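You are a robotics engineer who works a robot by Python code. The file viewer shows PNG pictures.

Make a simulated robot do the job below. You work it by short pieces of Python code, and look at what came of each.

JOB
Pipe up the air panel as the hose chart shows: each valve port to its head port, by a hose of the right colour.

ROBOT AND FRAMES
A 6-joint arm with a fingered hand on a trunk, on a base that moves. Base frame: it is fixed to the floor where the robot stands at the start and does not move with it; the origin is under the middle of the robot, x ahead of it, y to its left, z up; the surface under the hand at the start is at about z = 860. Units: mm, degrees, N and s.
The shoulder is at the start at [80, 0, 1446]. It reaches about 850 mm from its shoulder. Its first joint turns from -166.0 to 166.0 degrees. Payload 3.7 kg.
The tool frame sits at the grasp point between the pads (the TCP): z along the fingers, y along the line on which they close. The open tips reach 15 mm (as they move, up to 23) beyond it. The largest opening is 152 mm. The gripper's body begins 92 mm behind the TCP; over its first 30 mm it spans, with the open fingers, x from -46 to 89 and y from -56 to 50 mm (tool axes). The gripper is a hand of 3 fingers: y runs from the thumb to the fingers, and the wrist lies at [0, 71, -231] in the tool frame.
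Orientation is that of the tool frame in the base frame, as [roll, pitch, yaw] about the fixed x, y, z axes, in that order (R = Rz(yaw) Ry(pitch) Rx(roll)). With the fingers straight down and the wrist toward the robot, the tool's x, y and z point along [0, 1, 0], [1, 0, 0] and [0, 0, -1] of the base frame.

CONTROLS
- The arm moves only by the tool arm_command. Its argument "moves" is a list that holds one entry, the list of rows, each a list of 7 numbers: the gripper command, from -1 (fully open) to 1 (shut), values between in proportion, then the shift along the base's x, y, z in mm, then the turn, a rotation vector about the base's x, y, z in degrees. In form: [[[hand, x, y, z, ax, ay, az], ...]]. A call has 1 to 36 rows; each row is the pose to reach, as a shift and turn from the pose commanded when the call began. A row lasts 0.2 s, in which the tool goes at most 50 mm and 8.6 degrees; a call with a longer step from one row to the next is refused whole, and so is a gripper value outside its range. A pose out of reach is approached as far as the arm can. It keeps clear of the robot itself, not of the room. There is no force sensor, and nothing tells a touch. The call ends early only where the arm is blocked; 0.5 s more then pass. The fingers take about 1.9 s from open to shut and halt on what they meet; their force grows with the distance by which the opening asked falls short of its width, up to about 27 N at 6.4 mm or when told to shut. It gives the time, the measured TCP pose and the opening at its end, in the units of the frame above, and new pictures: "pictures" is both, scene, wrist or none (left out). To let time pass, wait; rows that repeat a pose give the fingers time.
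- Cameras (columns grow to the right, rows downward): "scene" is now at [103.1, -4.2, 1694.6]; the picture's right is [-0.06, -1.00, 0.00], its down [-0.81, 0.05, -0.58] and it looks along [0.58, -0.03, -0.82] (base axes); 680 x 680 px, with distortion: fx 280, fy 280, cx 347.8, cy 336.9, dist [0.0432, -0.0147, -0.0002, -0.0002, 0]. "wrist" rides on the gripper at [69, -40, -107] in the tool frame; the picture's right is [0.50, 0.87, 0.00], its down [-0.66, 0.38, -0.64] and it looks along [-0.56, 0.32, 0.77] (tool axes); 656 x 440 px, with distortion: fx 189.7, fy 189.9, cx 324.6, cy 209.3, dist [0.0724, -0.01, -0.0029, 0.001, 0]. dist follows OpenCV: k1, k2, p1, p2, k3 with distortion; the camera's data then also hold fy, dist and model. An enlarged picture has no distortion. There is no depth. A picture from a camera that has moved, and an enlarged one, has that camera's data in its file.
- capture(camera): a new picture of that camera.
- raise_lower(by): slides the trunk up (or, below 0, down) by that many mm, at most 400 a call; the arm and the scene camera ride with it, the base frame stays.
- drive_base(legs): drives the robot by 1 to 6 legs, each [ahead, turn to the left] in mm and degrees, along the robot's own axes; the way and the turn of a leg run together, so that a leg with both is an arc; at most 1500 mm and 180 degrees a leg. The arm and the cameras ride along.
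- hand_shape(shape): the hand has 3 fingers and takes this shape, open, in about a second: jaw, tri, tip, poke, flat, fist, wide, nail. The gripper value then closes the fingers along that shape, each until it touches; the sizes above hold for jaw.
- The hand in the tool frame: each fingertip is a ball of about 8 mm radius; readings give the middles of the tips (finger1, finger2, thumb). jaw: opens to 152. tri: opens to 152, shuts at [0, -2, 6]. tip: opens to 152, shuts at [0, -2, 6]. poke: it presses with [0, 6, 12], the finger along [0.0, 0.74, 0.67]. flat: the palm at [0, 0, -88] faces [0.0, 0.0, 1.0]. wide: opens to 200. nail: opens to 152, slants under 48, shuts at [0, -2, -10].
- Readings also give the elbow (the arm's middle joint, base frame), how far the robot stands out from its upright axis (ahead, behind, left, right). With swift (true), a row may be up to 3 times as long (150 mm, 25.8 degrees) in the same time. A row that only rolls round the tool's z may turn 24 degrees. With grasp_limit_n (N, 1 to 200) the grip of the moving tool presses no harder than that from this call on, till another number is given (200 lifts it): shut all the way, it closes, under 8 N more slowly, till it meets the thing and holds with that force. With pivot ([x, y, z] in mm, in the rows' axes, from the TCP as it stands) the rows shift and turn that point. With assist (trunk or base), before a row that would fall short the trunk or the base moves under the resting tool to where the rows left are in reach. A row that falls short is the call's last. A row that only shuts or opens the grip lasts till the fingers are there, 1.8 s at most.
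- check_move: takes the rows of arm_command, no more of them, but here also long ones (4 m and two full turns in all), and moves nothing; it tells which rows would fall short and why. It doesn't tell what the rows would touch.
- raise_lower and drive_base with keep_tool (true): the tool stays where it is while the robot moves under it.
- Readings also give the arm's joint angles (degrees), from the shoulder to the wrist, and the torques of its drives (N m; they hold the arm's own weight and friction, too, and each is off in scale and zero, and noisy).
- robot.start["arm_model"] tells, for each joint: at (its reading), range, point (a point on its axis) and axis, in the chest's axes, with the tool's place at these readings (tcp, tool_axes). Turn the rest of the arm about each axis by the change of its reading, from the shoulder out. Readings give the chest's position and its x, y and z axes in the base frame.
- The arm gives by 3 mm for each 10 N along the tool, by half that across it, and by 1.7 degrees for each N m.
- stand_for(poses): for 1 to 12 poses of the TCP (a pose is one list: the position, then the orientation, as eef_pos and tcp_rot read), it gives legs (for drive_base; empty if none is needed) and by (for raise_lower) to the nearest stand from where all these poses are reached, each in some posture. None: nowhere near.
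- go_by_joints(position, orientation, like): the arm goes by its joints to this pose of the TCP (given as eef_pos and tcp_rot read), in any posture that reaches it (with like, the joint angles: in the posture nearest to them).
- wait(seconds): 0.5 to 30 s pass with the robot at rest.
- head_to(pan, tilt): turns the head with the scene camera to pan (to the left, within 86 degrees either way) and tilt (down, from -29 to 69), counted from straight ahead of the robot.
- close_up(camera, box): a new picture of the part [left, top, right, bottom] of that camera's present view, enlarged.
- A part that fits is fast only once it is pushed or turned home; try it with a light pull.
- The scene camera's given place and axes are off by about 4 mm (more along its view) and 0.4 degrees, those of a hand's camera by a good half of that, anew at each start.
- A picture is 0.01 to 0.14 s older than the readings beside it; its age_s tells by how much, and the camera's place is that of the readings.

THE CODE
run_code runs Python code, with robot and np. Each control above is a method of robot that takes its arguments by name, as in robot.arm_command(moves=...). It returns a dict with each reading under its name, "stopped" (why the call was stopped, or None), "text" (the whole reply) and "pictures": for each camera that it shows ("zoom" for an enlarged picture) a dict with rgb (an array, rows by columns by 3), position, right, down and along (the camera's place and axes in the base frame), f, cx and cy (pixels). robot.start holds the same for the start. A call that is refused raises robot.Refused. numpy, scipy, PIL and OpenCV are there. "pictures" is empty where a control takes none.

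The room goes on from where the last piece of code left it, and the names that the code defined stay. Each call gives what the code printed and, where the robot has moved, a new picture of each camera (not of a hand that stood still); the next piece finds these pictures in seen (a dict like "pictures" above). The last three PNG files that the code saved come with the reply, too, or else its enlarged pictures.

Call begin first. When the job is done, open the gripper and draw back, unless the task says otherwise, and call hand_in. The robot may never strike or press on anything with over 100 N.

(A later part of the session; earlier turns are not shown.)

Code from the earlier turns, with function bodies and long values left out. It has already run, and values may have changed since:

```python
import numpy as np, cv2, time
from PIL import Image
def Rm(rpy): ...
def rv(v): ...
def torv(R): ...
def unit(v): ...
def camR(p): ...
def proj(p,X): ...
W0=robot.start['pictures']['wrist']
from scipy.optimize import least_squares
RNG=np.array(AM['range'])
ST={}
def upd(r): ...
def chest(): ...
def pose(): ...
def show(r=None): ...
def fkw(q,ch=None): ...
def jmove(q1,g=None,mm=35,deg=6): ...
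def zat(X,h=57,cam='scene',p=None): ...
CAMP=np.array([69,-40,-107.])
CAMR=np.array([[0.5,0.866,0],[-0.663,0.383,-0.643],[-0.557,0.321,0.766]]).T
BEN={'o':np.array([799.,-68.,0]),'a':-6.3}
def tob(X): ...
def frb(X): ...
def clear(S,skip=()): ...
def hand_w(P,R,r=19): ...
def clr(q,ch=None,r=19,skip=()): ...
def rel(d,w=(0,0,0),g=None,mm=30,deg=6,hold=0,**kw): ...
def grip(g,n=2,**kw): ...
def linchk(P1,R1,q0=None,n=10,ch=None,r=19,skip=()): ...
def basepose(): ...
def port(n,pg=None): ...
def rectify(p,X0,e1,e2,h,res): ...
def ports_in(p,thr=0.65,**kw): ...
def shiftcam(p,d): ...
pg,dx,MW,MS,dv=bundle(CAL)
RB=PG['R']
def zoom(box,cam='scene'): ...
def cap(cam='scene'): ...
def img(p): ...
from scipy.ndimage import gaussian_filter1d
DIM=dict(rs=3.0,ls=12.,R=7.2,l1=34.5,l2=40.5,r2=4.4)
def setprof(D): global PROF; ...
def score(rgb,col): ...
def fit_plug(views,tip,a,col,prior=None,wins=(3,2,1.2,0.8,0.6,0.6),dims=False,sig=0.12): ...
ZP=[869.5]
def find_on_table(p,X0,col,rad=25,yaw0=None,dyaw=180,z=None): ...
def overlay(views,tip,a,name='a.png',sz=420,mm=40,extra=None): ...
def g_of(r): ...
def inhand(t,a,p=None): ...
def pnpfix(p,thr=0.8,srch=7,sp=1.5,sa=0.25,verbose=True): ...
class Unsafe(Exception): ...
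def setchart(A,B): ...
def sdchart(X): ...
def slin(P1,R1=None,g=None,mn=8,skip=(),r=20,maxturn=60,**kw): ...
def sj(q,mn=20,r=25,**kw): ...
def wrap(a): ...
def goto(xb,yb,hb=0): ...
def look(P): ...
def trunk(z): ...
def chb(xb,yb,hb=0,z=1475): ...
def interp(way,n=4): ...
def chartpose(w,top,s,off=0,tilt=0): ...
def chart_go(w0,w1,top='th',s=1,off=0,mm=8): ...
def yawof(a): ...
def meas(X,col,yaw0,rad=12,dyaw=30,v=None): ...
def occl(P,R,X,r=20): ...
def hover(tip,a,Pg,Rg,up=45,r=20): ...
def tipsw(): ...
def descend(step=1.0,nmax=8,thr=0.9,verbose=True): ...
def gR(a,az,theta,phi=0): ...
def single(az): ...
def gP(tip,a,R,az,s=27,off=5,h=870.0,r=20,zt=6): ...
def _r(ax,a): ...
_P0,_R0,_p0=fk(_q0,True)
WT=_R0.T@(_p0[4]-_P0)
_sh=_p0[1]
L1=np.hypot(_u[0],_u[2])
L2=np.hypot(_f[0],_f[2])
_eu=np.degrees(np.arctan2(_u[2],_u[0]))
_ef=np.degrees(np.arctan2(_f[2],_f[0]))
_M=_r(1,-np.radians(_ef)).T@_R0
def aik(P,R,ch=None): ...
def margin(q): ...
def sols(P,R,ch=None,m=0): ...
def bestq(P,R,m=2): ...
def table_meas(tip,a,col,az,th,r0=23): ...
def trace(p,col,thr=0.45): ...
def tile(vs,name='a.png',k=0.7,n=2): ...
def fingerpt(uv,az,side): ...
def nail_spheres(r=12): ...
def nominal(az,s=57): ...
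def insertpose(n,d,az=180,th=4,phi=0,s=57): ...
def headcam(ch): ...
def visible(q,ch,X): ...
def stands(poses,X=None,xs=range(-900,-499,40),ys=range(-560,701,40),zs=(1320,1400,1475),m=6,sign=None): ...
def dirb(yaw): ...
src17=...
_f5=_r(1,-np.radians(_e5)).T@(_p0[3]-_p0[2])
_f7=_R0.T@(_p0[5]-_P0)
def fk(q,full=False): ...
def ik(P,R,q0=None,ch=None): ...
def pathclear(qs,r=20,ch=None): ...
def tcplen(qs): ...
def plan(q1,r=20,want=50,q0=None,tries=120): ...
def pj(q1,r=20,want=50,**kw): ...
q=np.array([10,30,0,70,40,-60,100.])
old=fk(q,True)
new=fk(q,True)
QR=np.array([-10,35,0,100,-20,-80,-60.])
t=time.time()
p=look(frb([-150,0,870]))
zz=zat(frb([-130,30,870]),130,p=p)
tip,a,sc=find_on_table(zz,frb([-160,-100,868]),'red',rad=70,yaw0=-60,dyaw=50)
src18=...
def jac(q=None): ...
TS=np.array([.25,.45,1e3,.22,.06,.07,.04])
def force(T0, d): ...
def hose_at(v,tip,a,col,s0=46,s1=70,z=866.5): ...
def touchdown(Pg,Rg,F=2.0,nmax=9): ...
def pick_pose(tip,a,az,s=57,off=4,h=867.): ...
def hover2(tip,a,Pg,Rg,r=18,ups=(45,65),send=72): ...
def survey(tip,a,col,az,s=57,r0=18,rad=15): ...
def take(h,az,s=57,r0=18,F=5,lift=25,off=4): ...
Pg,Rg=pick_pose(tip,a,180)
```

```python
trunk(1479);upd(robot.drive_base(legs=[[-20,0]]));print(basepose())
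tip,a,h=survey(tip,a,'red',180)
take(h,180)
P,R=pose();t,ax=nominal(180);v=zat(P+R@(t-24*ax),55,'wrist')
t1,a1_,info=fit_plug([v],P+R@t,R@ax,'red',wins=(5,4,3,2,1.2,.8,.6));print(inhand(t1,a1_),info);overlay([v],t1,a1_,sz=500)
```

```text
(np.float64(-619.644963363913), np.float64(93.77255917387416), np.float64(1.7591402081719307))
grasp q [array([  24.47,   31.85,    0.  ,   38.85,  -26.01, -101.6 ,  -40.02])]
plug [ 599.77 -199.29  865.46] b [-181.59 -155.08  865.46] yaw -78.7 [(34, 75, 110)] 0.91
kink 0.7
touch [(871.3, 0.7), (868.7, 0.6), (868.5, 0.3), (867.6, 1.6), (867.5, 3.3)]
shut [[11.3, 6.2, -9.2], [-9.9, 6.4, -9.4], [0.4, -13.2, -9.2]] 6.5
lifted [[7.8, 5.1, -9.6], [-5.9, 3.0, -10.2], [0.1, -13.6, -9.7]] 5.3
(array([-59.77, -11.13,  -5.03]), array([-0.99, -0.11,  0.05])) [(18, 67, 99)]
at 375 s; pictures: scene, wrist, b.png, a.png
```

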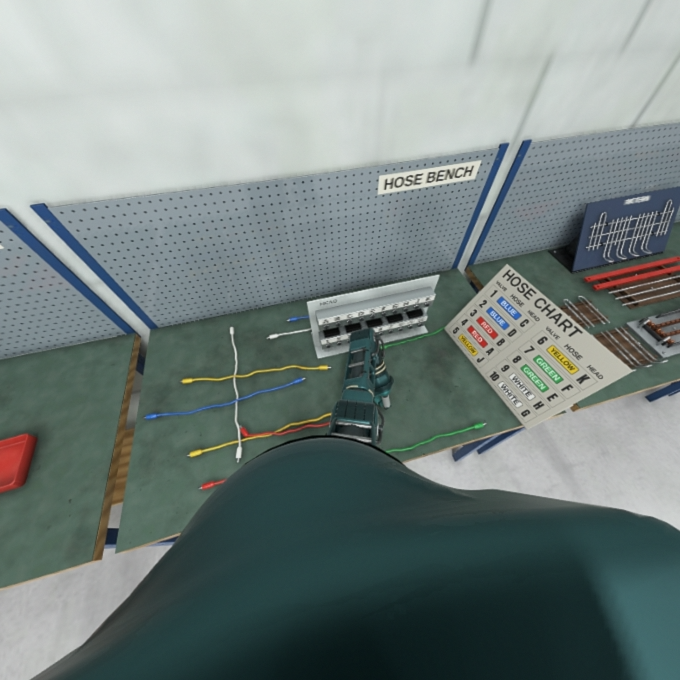

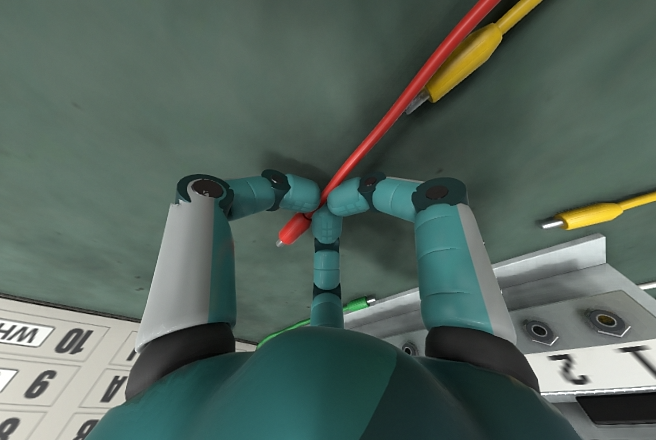

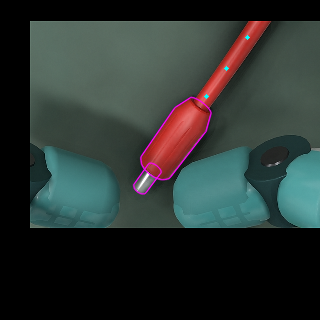

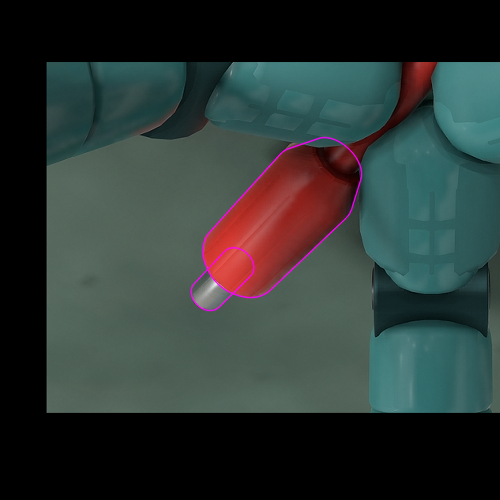

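```python
src19=r'''
IH={}
def rot_between(a,b):
    v=np.cross(a,b);s=np.linalg.norm(v);return rv(v/max(s,1e-9)*np.degrees(np.arctan2(s,a@b)))
def target(n,d,phi=0,dy=0,dz=0,th=2):
    # hand pose that puts the held plug's tip d before port n, its axis pitched th nose-up
    t,ax=IH['t'],IH['a'];U=RB[:,0];want=rv(-RB[:,1]*th)@U
    R0=gR(want,IH['az'],0,phi);R=rot_between(R0@ax,want)@R0
    return port(n)-d*U+dy*RB[:,1]+[0,0,dz]-R@t,R
def seeplug(col,n=None,h=80,wins=(3,2,1.2,.8,.6,.6),pic=True,name='a.png',sz=460,mm=42):
    P,R=pose();t,ax=P+R@IH['t'],R@IH['a']
    v=zat(t-8*ax,h,'wrist');v0=v
    if n is not None: v=pnpfix(v,thr=0.75,srch=5,verbose=False)
    # hand pose that goes with the corrected camera
    D=camR(v)@camR(v0).T;Pc=v['position']+D@(P-v0['position']);Rc=D@R
    t0,a0=Pc+Rc@IH['t'],Rc@IH['a']
    pr=lambda t,a:np.array([((Rc.T@(t-42*a-Pc))[2]-IH.get('zr',-8.5))/0.5])
    t,a,info=fit_plug([v],t0,a0,col,prior=pr,wins=wins)
    IH['t'],IH['a']=Rc.T@(t-Pc),Rc.T@a;IH['Pc'],IH['Rc']=Pc,Rc;IH['v']=v;IH['info']=info;IH['tw'],IH['aw']=t,a
    s='inhand '+str(IH['t'].round(1))+str(IH['a'].round(3))+str(info)
    if n is not None:
        e=RB.T@(t-port(n));ab=RB.T@a;IH['e']=e
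        s+=f" | tip-port {e.round(2)} yaw {np.degrees(np.arctan2(ab[1],ab[0])):.1f} pitch {np.degrees(np.arcsin(ab[2])):.1f} ports {v.get('nports')}"
    print(s)
    def ex(im,q):
        if n is not None:
            c=np.linspace(0,6.283,40);u=proj(q,port(n)+3.5*(np.outer(np.cos(c),RB[:,1])+np.outer(np.sin(c),RB[:,2])));cv2.polylines(im,[np.round(u*16).astype(np.int32)],True,(0,255,0),1,cv2.LINE_AA,4)
    if pic: overlay([v],t,a,name,sz=sz,mm=mm,extra=ex)
    return t,a
def servo(n,d,phi=0,dy=0,dz=0,th=2,turn=True,mm=5,mn=-1.5):
    P1,R1=target(n,d,phi,dy,dz,th)
    if not turn: R1=IH['Rc'];P1=port(n)-d*RB[:,0]+dy*RB[:,1]+[0,0,dz]-R1@IH['t']
    dP=P1-IH['Pc'];w=torv(R1@IH['Rc'].T);P,R=pose()
    if np.linalg.norm(dP)>60 or np.linalg.norm(w)>20: raise Unsafe(f'servo step {dP} {w}')
    q,e,c,dj=linchk(P+dP,rv(w)@R,n=3,r=12)
    if e>1 or c[0]<mn: raise Unsafe(f'servo {q} {e} {c}')
    return rel(dP,w,mm=mm,deg=2,hold=2)
'''
open('lib19.py','w').write(src19); exec(src19)
DIM.update(R=6.9);setprof(DIM)
IH.update(az=180);IH['t'],IH['a']=inhand(t1,a1_)
grip(1,n=2,grasp_limit_n=9)
P1,R1=target('4',45);print(linchk(P1,R1,r=12))
slin(P1,R1,r=12,maxturn=90,deg=4,mm=12,mn=5,hold=3);show()
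seeplug('red','4',h=100,mm=70,sz=640,wins=(5,4,3,2,1.2,.8,.6));
```

```text
(array([  20.32,   23.07,    0.  ,   66.62,  -36.39,  -70.03, -106.72]), 0, (np.float64(27.5), 'table'), 7)
t 379.9 pos [680.4, -164.5, 912.0] rot [-179.6, 5.1, 179.5] w 4.4 q [20.4, 22.9, 0.0, 67.0, -36.4, -70.2, -106.8] stop None
inhand [-57.8 -13.4  -7.1][-0.98 -0.18  0.  ][(26, 73, 104)] | tip-port [-49.13  -5.15   1.34] yaw -4.0 pitch 4.9 ports ['1', '3', '4']
at 380 s; pictures: scene, wrist, a.png
```

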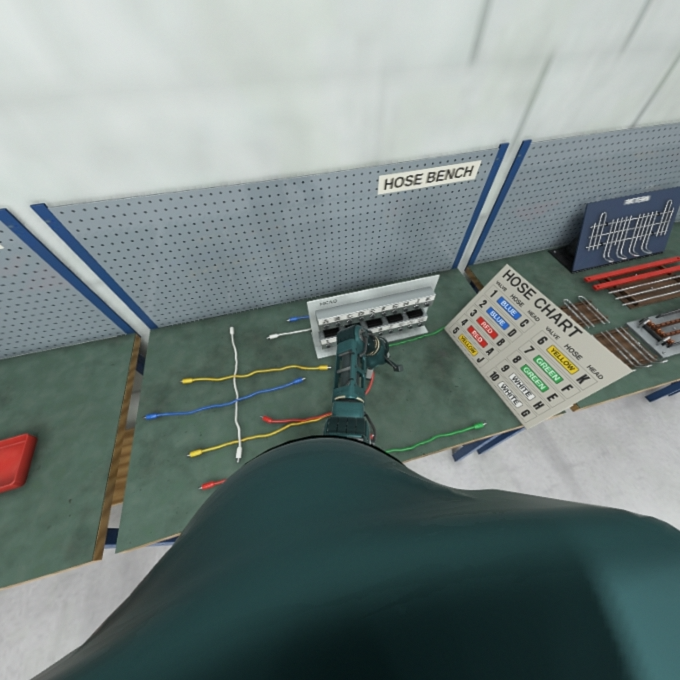

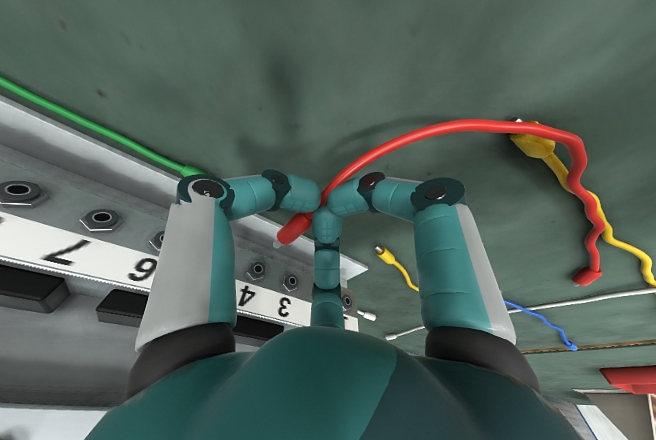

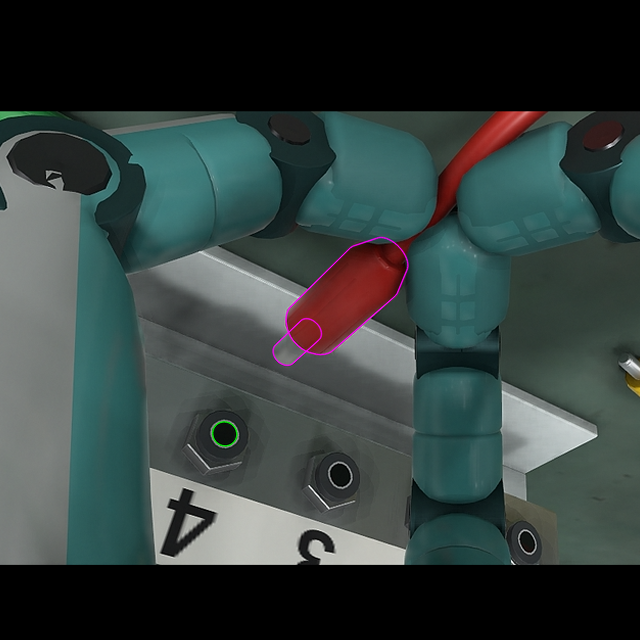

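```python
servo('4',16,th=1);seeplug('red','4',pic=False)
servo('4',7,th=1);seeplug('red','4',pic=False)
servo('4',4,turn=False);seeplug('red','4',h=60,mm=30,sz=600)
print(ST['fingertips'],ST['grip_width'],ST['joint torques'])
```

```text
inhand [-59.  -15.3  -7.9][-0.98 -0.19 -0.  ][(22, 51, 103)] | tip-port [-15.71  -0.11   0.15] yaw -0.1 pitch 1.3 ports ['3', '4']
inhand [-57.9 -15.1  -8.7][-0.98 -0.18 -0.  ][(27, 55, 103)] | tip-port [-5.32  0.66 -0.26] yaw -0.2 pitch 0.8 ports ['3']
inhand [-56.  -13.5  -7.3][-0.98 -0.17  0.01][(27, 48, 105)] | tip-port [-6.63 -0.46  0.42] yaw 0.4 pitch 0.1 ports ['3']
[[7.8, 5.1, -9.6], [-4.8, 2.3, -9.4], [0.1, -13.6, -9.7]] 4.4 [-0.5, 13.74, -0.82, 4.78, -0.37, 0.18, 0.09]
at 383 s; pictures: scene, wrist, a.png
```

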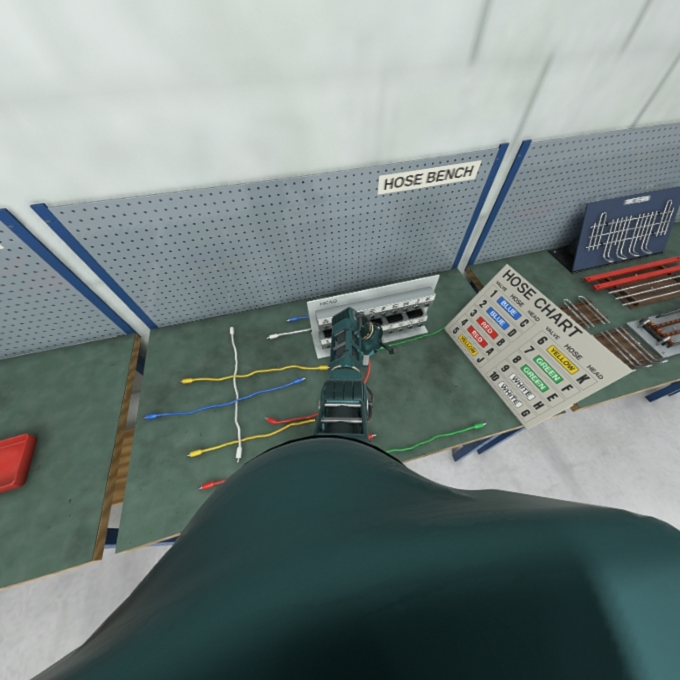

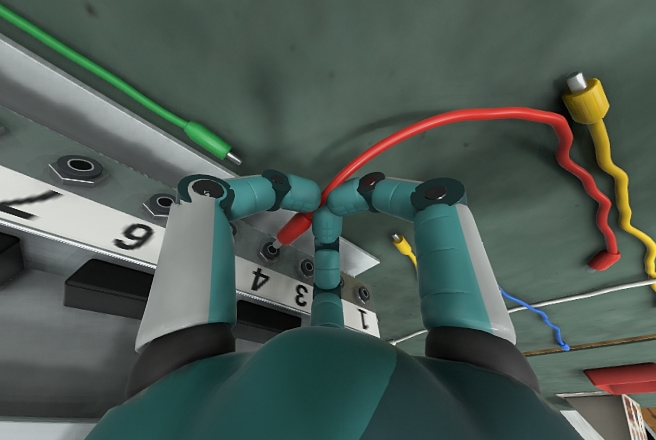

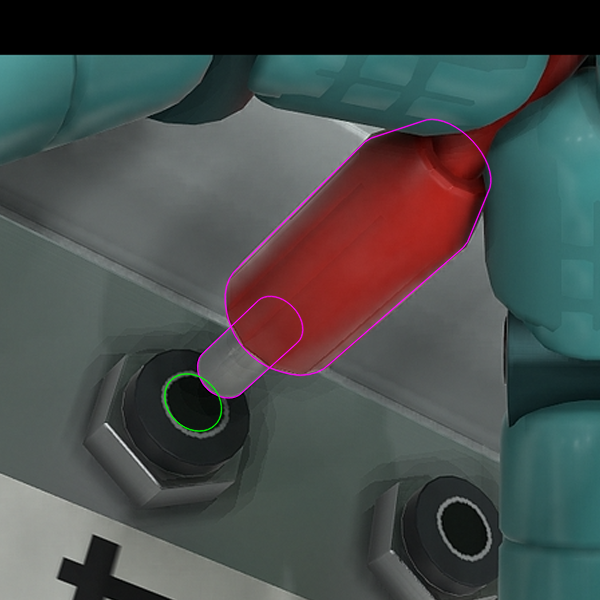

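```python
_P,_R=np.array(robot.start['eef_pos']),Rm(robot.start['tcp_rot']);_w=shiftcam(W0,MW)
MNT=(_R.T@(_w['position']-_P),_R.T@camR(_w));print(MNT)
src20=r'''
def handof(v):
    R=camR(v)@MNT[1].T;return v['position']-R@MNT[0],R
def pnpmulti(vs,thr=0.75,srch=5,sp=1.0,sa=0.15,excl=()):
    F=[{k:x for k,x in ports_in(v,thr,srch=srch).items() if k not in excl} for v in vs];D=[(v,np.array([port(n) for n in f]),np.array([x[0] for x in f.values()])) for v,f in zip(vs,F) if f]
    if not D: return np.zeros(6),[]
    def f(d):
        return np.concatenate([d[:3]/sp,d[3:]/sa]+[(np.atleast_2d(proj(shiftcam(v,d),X))-U).ravel()/0.15 for v,X,U in D])
    s=least_squares(f,np.zeros(6),loss='soft_l1');return s.x,sorted({k for f in F for k in f})
USED=set()
def seeplug(col,n=None,wins=(3,2,1.2,.8,.6,.6),pic=True,name='a.png',sz=400,mm=30,wide=True):
    w=cap('wrist');P,R=handof(w);t,ax=P+R@IH['t'],R@IH['a']
    v=zat(t-14*ax,55,'wrist',w);names=None
    if n is not None:
        vs=[v]
        if wide: vs+=[zoom([230,170,450,317],'wrist'),zoom([10,120,250,281],'wrist')]
        d,names=pnpmulti(vs,excl=USED);v=shiftcam(v,d);IH['d']=d
    Pc,Rc=handof(v);t0,a0=Pc+Rc@IH['t'],Rc@IH['a']
    pr=lambda t,a:np.array([((Rc.T@(t-42*a-Pc))[2]-IH.get('zr',-8.5))/0.5])
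    t,a,info=fit_plug([v],t0,a0,col,prior=pr,wins=wins)
    IH['t'],IH['a']=Rc.T@(t-Pc),Rc.T@a;IH['Pc'],IH['Rc']=Pc,Rc;IH['v']=v;IH['info']=info;IH['tw'],IH['aw']=t,a
    s='ih '+str(IH['t'].round(1))+str(IH['a'].round(3))+str(info[0][:2])
    if n is not None:
        e=RB.T@(t-port(n));ab=RB.T@a;IH['e']=e;IH['names']=names
        s+=f" | e {e.round(2)} yaw {np.degrees(np.arctan2(ab[1],ab[0])):.1f} pitch {np.degrees(np.arcsin(ab[2])):.1f} ports {''.join(names)} hand {(RB.T@(Pc-port(n))).round(1)}"
    print(s)
    def ex(im,q):
        if n is not None:
            c=np.linspace(0,6.283,40);u=proj(q,port(n)+3.5*(np.outer(np.cos(c),RB[:,1])+np.outer(np.sin(c),RB[:,2])));cv2.polylines(im,[np.round(u*16).astype(np.int32)],True,(0,255,0),1,cv2.LINE_AA,4)
    overlay([v],t,a,name if pic else '/tmp/o.png',sz=sz,mm=mm,extra=ex);IH['im']=np.array(Image.open(name if pic else '/tmp/o.png'))
    return t,a
'''
open('lib20.py','w').write(src20); exec(src20)
U=RB[:,0];ims=[]
seeplug('red','4',pic=False)
servo('4',2.5,turn=False);seeplug('red','4',pic=False);ims.append(IH['im']);T0=np.array(ST['joint torques'])
for i in range(3):
    rel(2*U,hold=2);print('F',round(force(T0,U),1));seeplug('red','4',pic=False);ims.append(IH['im'])
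tile(ims,k=1,n=4)
```

```text
(array([  66.45,  -41.72, -104.8 ]), array([[ 0.5 , -0.66, -0.56],
       [ 0.87,  0.38,  0.32],
       [ 0.  , -0.65,  0.76]]))
ih [-57.4 -15.4  -7.8][-0.98 -0.17  0.01](27, 45) | e [-7.94 -1.26  1.29] yaw 0.5 pitch 0.1 ports 137 hand [-67.1   3.5  -7.1]
ih [-57.  -16.2  -9.9][-0.98 -0.19 -0.04](23, 33) | e [-1.82 -1.24  2.4 ] yaw -0.6 pitch 3.0 ports 167 hand [-60.7   4.4  -8.2]
F -0.5
ih [-57.  -15.5  -8.3][-0.98 -0.17  0.  ](18, 43) | e [ 0.46 -0.13  0.7 ] yaw 0.6 pitch 0.5 ports 1267 hand [-58.3   4.7  -8.3]
F -0.7
ih [-57.2 -15.1  -7.2][-0.99 -0.16  0.03](21, 41) | e [ 2.32  0.73 -0.96] yaw 1.1 pitch -1.1 ports 1267 hand [-56.5   5.2  -8.7]
F -2.3
ih [-58.  -13.6  -5.3][-0.99 -0.13  0.07](17, 43) | e [ 4.21  1.56 -2.54] yaw 2.9 pitch -3.4 ports 1267 hand [-55.2   4.4  -8.4]
at 387 s; pictures: scene, wrist, o.png, a.png
```

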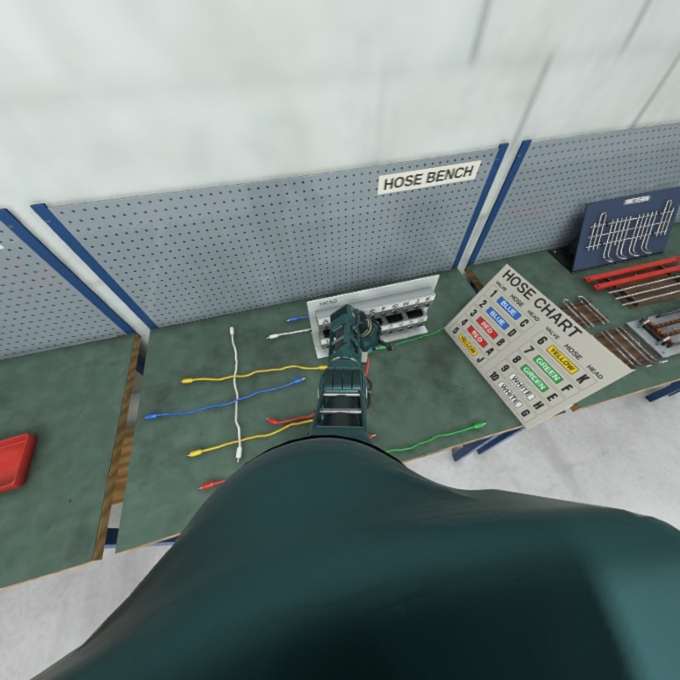

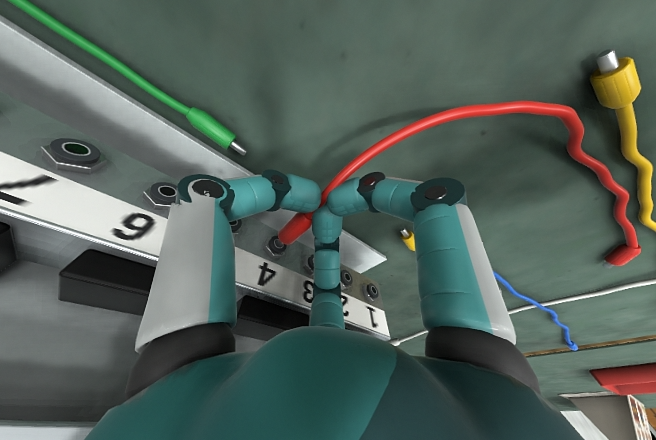

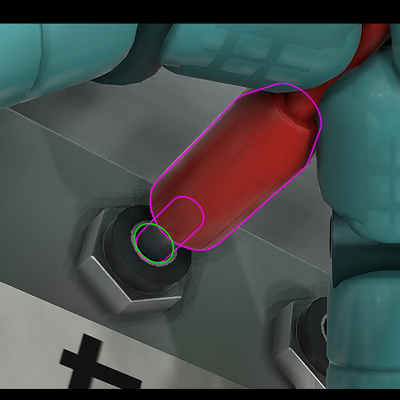

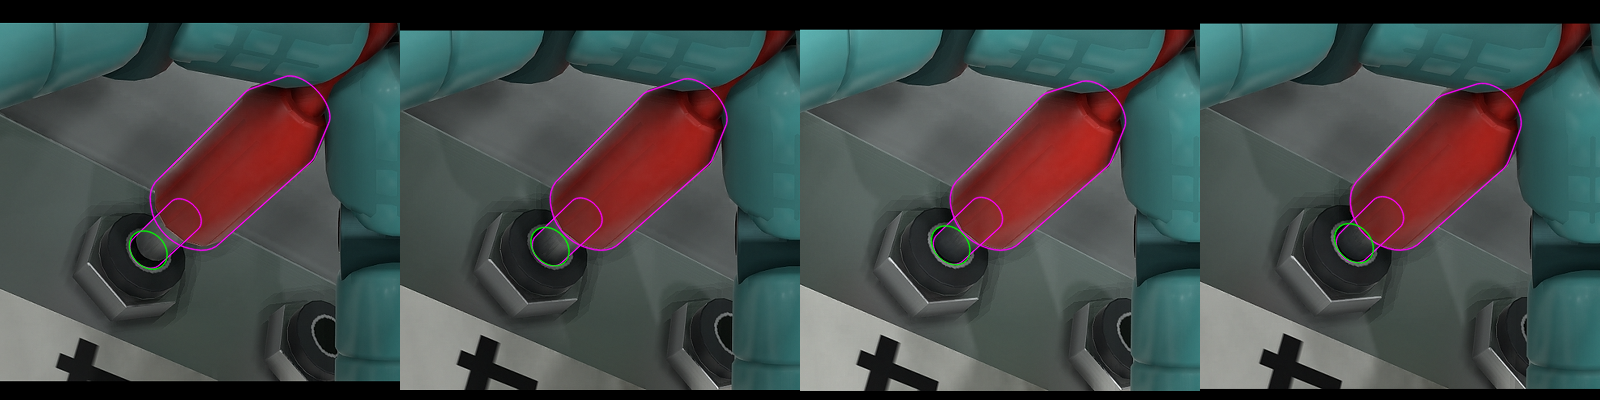

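```python
def portpic(n,mm=16,sz=400,gam=0.7,v=None):
    v=v or zat(port(n)-8*RB[:,0],55,'wrist');c=proj(v,port(n)-6*RB[:,0]);px=((port(n)-v['position'])@v['along'])/v['f'];k=sz/(2*mm/px)
    im=cv2.warpAffine(img(v),np.array([[k,0,sz/2-c[0]*k],[0,k,sz/2-c[1]*k]]),(sz,sz),flags=cv2.INTER_CUBIC)
    return (255*(im/255.)**gam).astype(np.uint8)
ims=[portpic('4')]
for i in range(2):
    rel(2.5*U,hold=2);print('F',round(force(T0,U),1),ST['fingertips'],RB.T@(pose()[0]-port('4')));ims.append(portpic('4'))
tile(ims,k=1,n=3)
```

```text
F -4.3 [[7.8, 5.1, -9.6], [-4.8, 2.3, -9.4], [0.1, -13.6, -9.7]] [-49.64   3.83  -9.75]
F -4.6 [[7.8, 5.1, -9.6], [-4.8, 2.3, -9.4], [0.1, -13.6, -9.7]] [-47.87   5.05 -10.55]
at 388 s; pictures: scene, wrist, a.png
```

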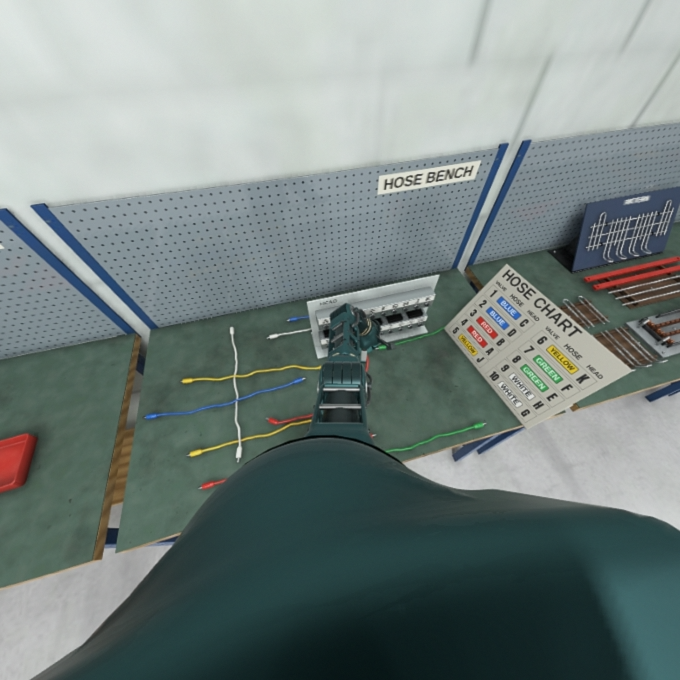

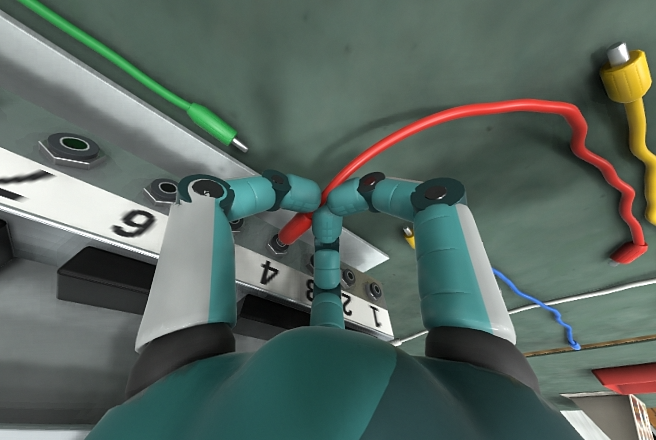

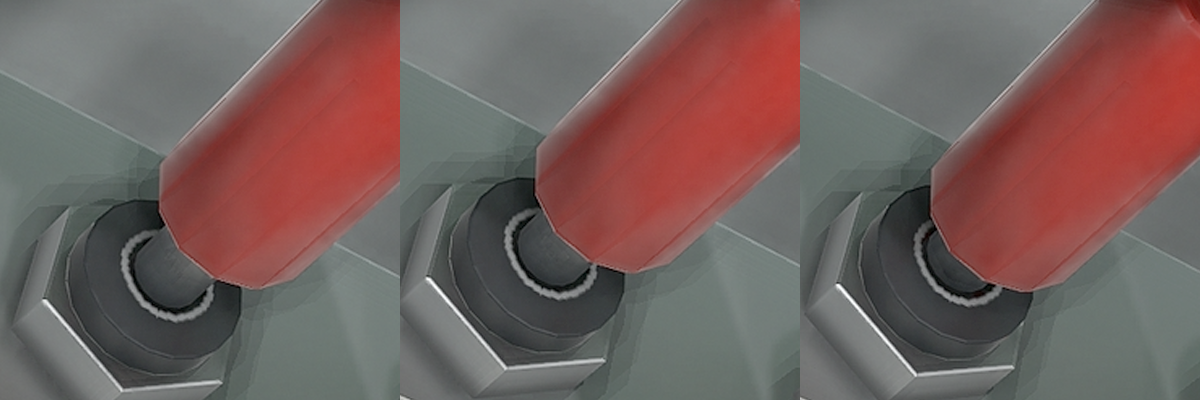

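```python
ims=[]
for i in range(4):
    rel(2*U,hold=2);f=force(T0,U);print('F',round(f,1),ST['fingertips'],RB.T@(pose()[0]-port('4')));ims.append(portpic('4'))
    if f<-12: break
tile(ims,k=.9,n=4)
```

```text
F -6.5 [[7.8, 5.1, -9.6], [-4.8, 2.3, -9.4], [0.1, -13.6, -9.7]] [-47.51   6.21 -10.85]
F -8.0 [[7.8, 5.1, -9.6], [-4.8, 2.3, -9.4], [0.1, -13.6, -9.7]] [-45.44   4.95  -9.65]
F -9.7 [[7.8, 5.1, -9.6], [-4.8, 2.3, -9.4], [0.3, -13.5, -8.5]] [-45.07   6.    -9.45]
F -10.8 [[7.8, 5.1, -9.6], [-4.8, 2.3, -9.4], [0.3, -13.5, -8.5]] [-46.5    4.52 -11.05]
at 391 s; pictures: scene, wrist, a.png
```

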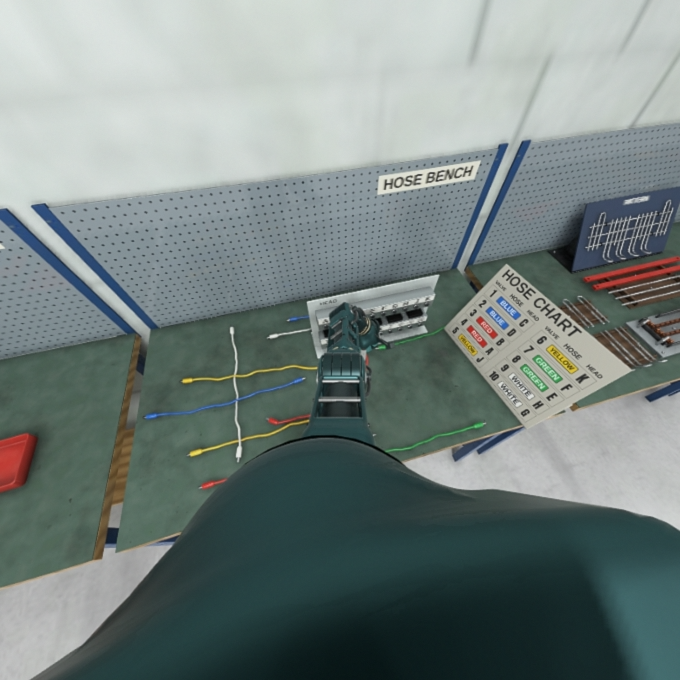

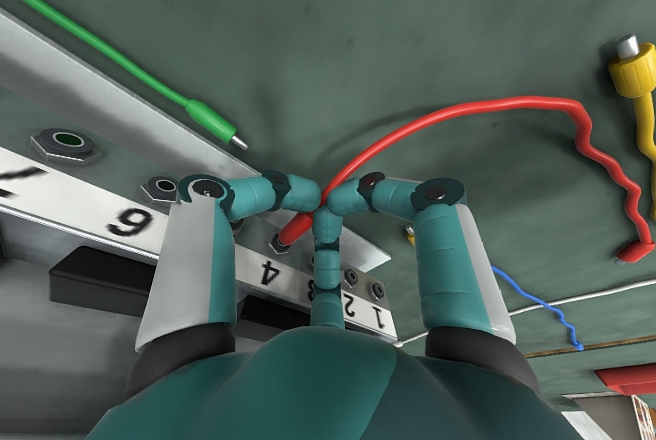

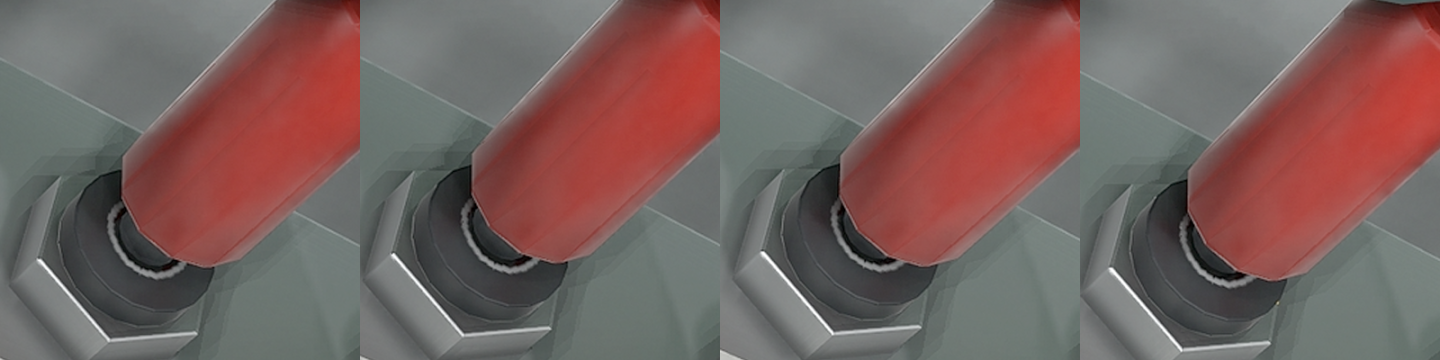

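```python
src21=r'''
def gapof(v,n,col,lo=-1,hi=16):
    U=RB[:,0];X=port(n);c=v['position']-X;c=unit(c-U*(c@U));e=np.cross(U,c)
    an=np.radians(np.linspace(-40,40,9));D=np.outer(np.cos(an),c)+np.outer(np.sin(an),e)
    gs=np.arange(lo-2,hi+2,.05);out=[]
    for d in D:
        cand=[proj(v,X-np.outer(gs+ds,U)+r*d) for ds,r in ((0,6.0),(1.2,6.9))]
        t=unit(cand[0][0]-cand[0][-1]);uv=cand[int(cand[1][0]@t>cand[0][0]@t)].astype(np.float32)
        px=cv2.remap(v['rgb'].astype(np.float32),uv[None,:,0],uv[None,:,1],cv2.INTER_LINEAR)[0]
        s=score(px,col);g=gaussian_filter1d(s,5,order=1);lvl=np.convolve(s,np.ones(40)/40,'same');lvl=np.r_[lvl[22:],np.zeros(22)]
        out.append(gs[np.argmax(g*np.clip(lvl,0,None))])
    return np.array(out)
def seegap(n,col):
    w=cap('wrist');v=zat(port(n)-10*RB[:,0],55,'wrist',w)
    d,names=pnpmulti([v,zoom([230,170,450,317],'wrist'),zoom([10,120,250,281],'wrist')],excl=USED|{n});v=shiftcam(v,d);IH['v']=v;IH['Pc'],IH['Rc']=handof(v)
    g=gapof(v,n,col);IH['gap']=float(np.median(g));return IH['gap']
'''
open('lib21.py','w').write(src21); exec(src21)
print(seegap('4','red'),gapof(IH['v'],'4','red'));Pc,Rc=IH['Pc'],IH['Rc'];print(RB.T@(Pc-port('4')),RB.T@Rc)
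print(clear(hand_w(Pc,Rc,8)))
ims=[]
for i in range(3):
    rel(2*U,hold=2);f=force(T0,U);print('F',round(f,1),'gap',seegap('4','red'),ST['fingertips'],RB.T@(IH['Pc']-port('4')),min(clear(hand_w(IH['Pc'],IH['Rc'],8)).values()));ims.append(portpic('4',v=IH['v']))
    if f<-17: break
tile(ims,k=.9,n=3)
```

```text
5.049999999999972 [5.2  5.1  5.1  5.2  5.05 4.9  4.95 4.9  4.6 ]
[-48.18   5.27 -10.7 ] [[-0.98 -0.18  0.  ]
 [-0.18  0.98  0.01]
 [-0.    0.   -1.  ]]
{'table': np.float64(53.61312866053299), 'peg': np.float64(272.58485030717594), 'plate': np.float64(47.584850307175934), 'hblock': np.float64(14.61150816713706), 'vblock': np.float64(7.584850307175934), 'foot': np.float64(59.62156462504878), 'coil': np.float64(15.584850307175934), 'hports': np.float64(4.61150816713706), 'vports': np.float64(9.18319656724486), 'chart': np.float64(294.4784414608611)}
F -12.7 gap 4.149999999999975 [[7.8, 5.1, -9.6], [-4.8, 2.3, -9.4], [0.3, -13.5, -8.5]] [-47.1    4.92 -10.4 ] 3.4941911403248866
F -12.5 gap 1.2999999999999847 [[7.8, 5.1, -9.6], [-4.8, 2.3, -9.4], [0.3, -13.5, -8.5]] [-44.33   5.26 -11.08] 1.2831373540095186
F -13.1 gap 0.7499999999999867 [[7.8, 5.1, -9.6], [-4.8, 2.3, -9.4], [0.3, -13.5, -8.5]] [-43.41   5.16 -11.92] -0.0024845288492443274
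at 393 s; pictures: scene, wrist, a.png
```

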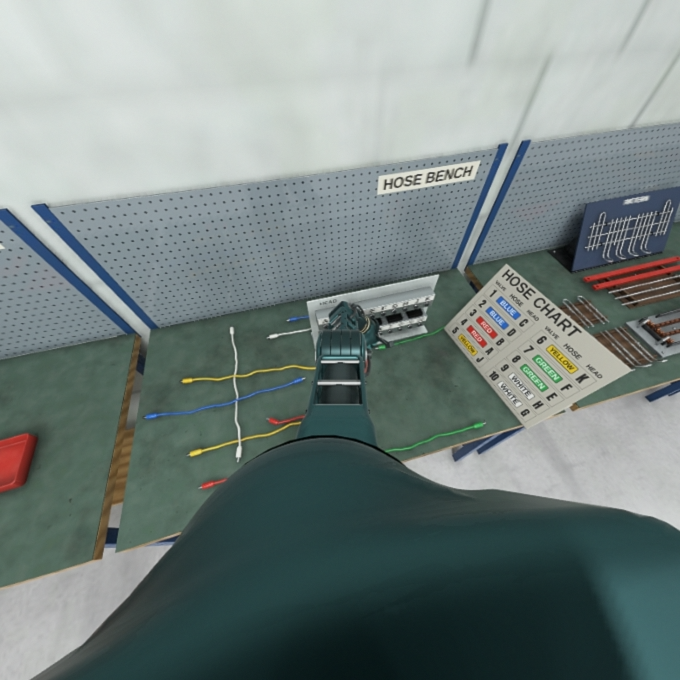

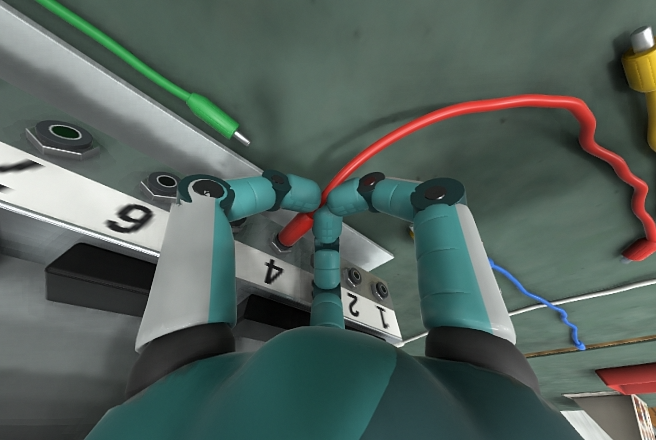

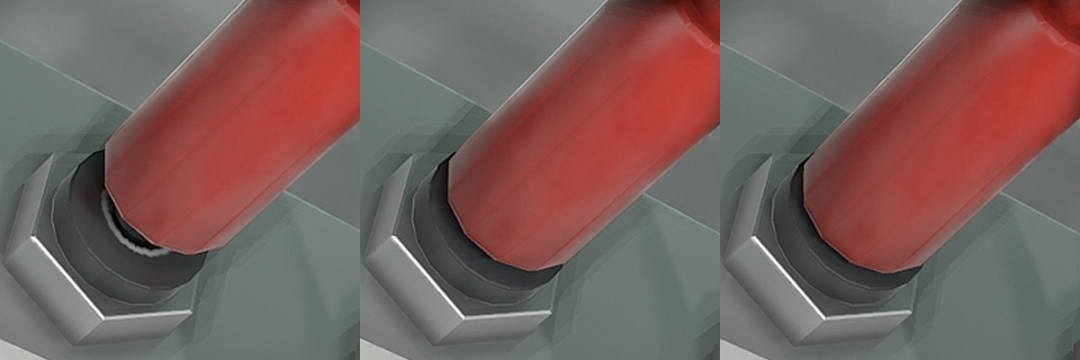

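```python
for i in range(2):
    rel(1.5*U,-RB[:,1]*1.0,hold=2);f=force(T0,U);print('F',round(f,1),'gap',round(seegap('4','red'),2),RB.T@(IH['Pc']-port('4')),min(clear(hand_w(IH['Pc'],IH['Rc'],8)).values()))
ims=[portpic('4',v=IH['v'])]
for i in range(6):
    rel(-4*U,mm=2,hold=2);f=force(T0,U);print('F',round(f,1),'gap',round(seegap('4','red'),2),RB.T@(IH['Pc']-port('4')),ST['fingertips'])
    if f>4: break
ims.append(portpic('4',v=IH['v']));tile(ims,k=.9,n=2)
```

```text
F -15.3 gap 0.25 [-42.72   4.61 -11.53] 1.4142544701310484
F -16.8 gap 0.15 [-42.27   4.63 -11.57] 1.9042389066343972
F -11.9 gap -0.15 [-43.13   5.21 -10.33] [[8.2, 3.3, -9.5], [-4.8, 2.3, -9.4], [0.3, -13.5, -8.5]]
F -6.8 gap -0.55 [-43.94   5.56  -8.93] [[8.2, 3.3, -9.5], [-4.8, 2.3, -9.4], [0.3, -13.5, -8.5]]
F -2.7 gap -0.6 [-44.8    5.55  -8.58] [[8.2, 3.3, -9.5], [-4.8, 2.3, -9.4], [0.3, -13.5, -8.5]]
F 3.9 gap -0.7 [-46.17   5.18  -8.38] [[8.2, 3.3, -9.5], [-4.8, 2.3, -9.4], [0.3, -13.5, -8.5]]
F 7.7 gap -0.85 [-47.13   5.11  -7.07] [[8.6, 4.8, -10.5], [-4.8, 2.3, -9.4], [0.3, -13.5, -8.5]]
at 399 s; pictures: scene, wrist, a.png
```

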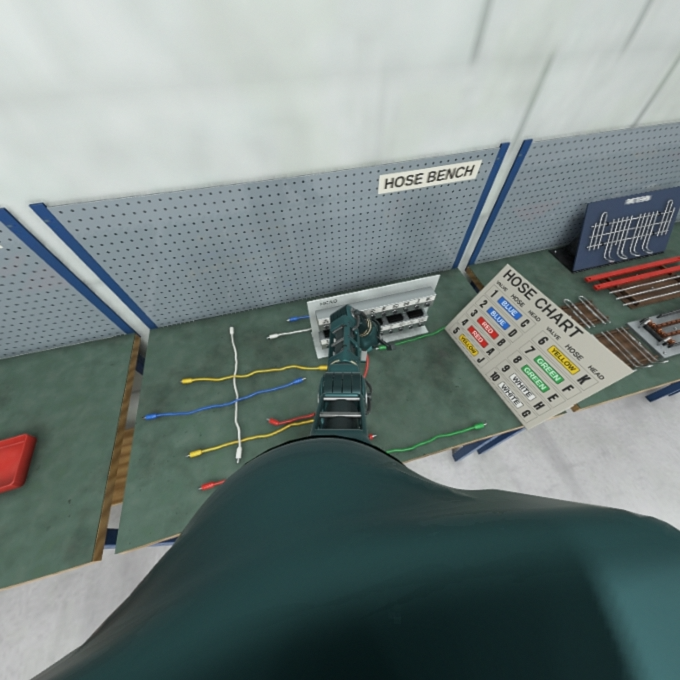

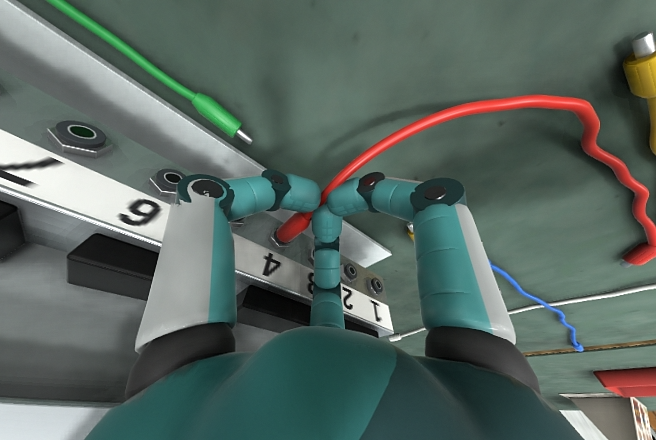

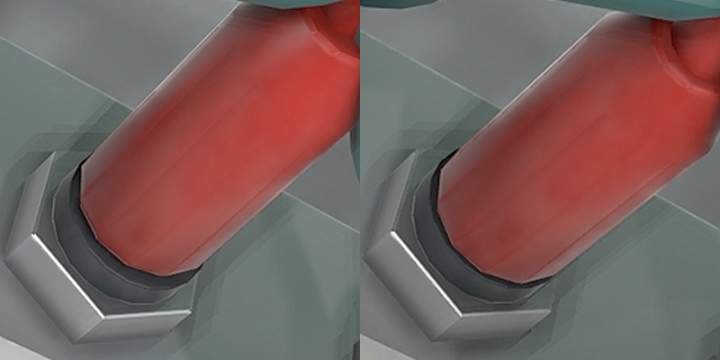

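```python
USED.add('4')
src22=r'''
def withdraw(r0=18,up=150,back=70):
    U=RB[:,0];grip(g_of(r0),n=3,grasp_limit_n=200)
    rel(-4*U+[0,0,6],mm=4);rel(-8*U+[0,0,18],mm=7)
    P,R=pose()
    for tilt in (0,10,20,30):
        try: slin(P-back*U+[0,0,up],rv(-RB[:,1]*tilt)@R,r=r0,mn=3,mm=25);return
        except Unsafe as e: err=e
    raise err
def overview(c=(-170,-60),h=150,q1=None,name=None):
    q=np.array([-55,45,0,95,-20,-85,ST['joint angles'][6]]) if q1 is None else q1
    pj(q,r=18);p=look(frb([c[0]+60,c[1],870]));return zat(frb([c[0],c[1],870]),h,p=p)
'''
open('lib22.py','w').write(src22); exec(src22)
rel(6*U,mm=3,hold=1);print(force(T0,U));withdraw()
zz=overview((-170,20),170)
```

```text
2.453833464298574
at 412 s; pictures: scene, wrist, 542_zoom.png
```

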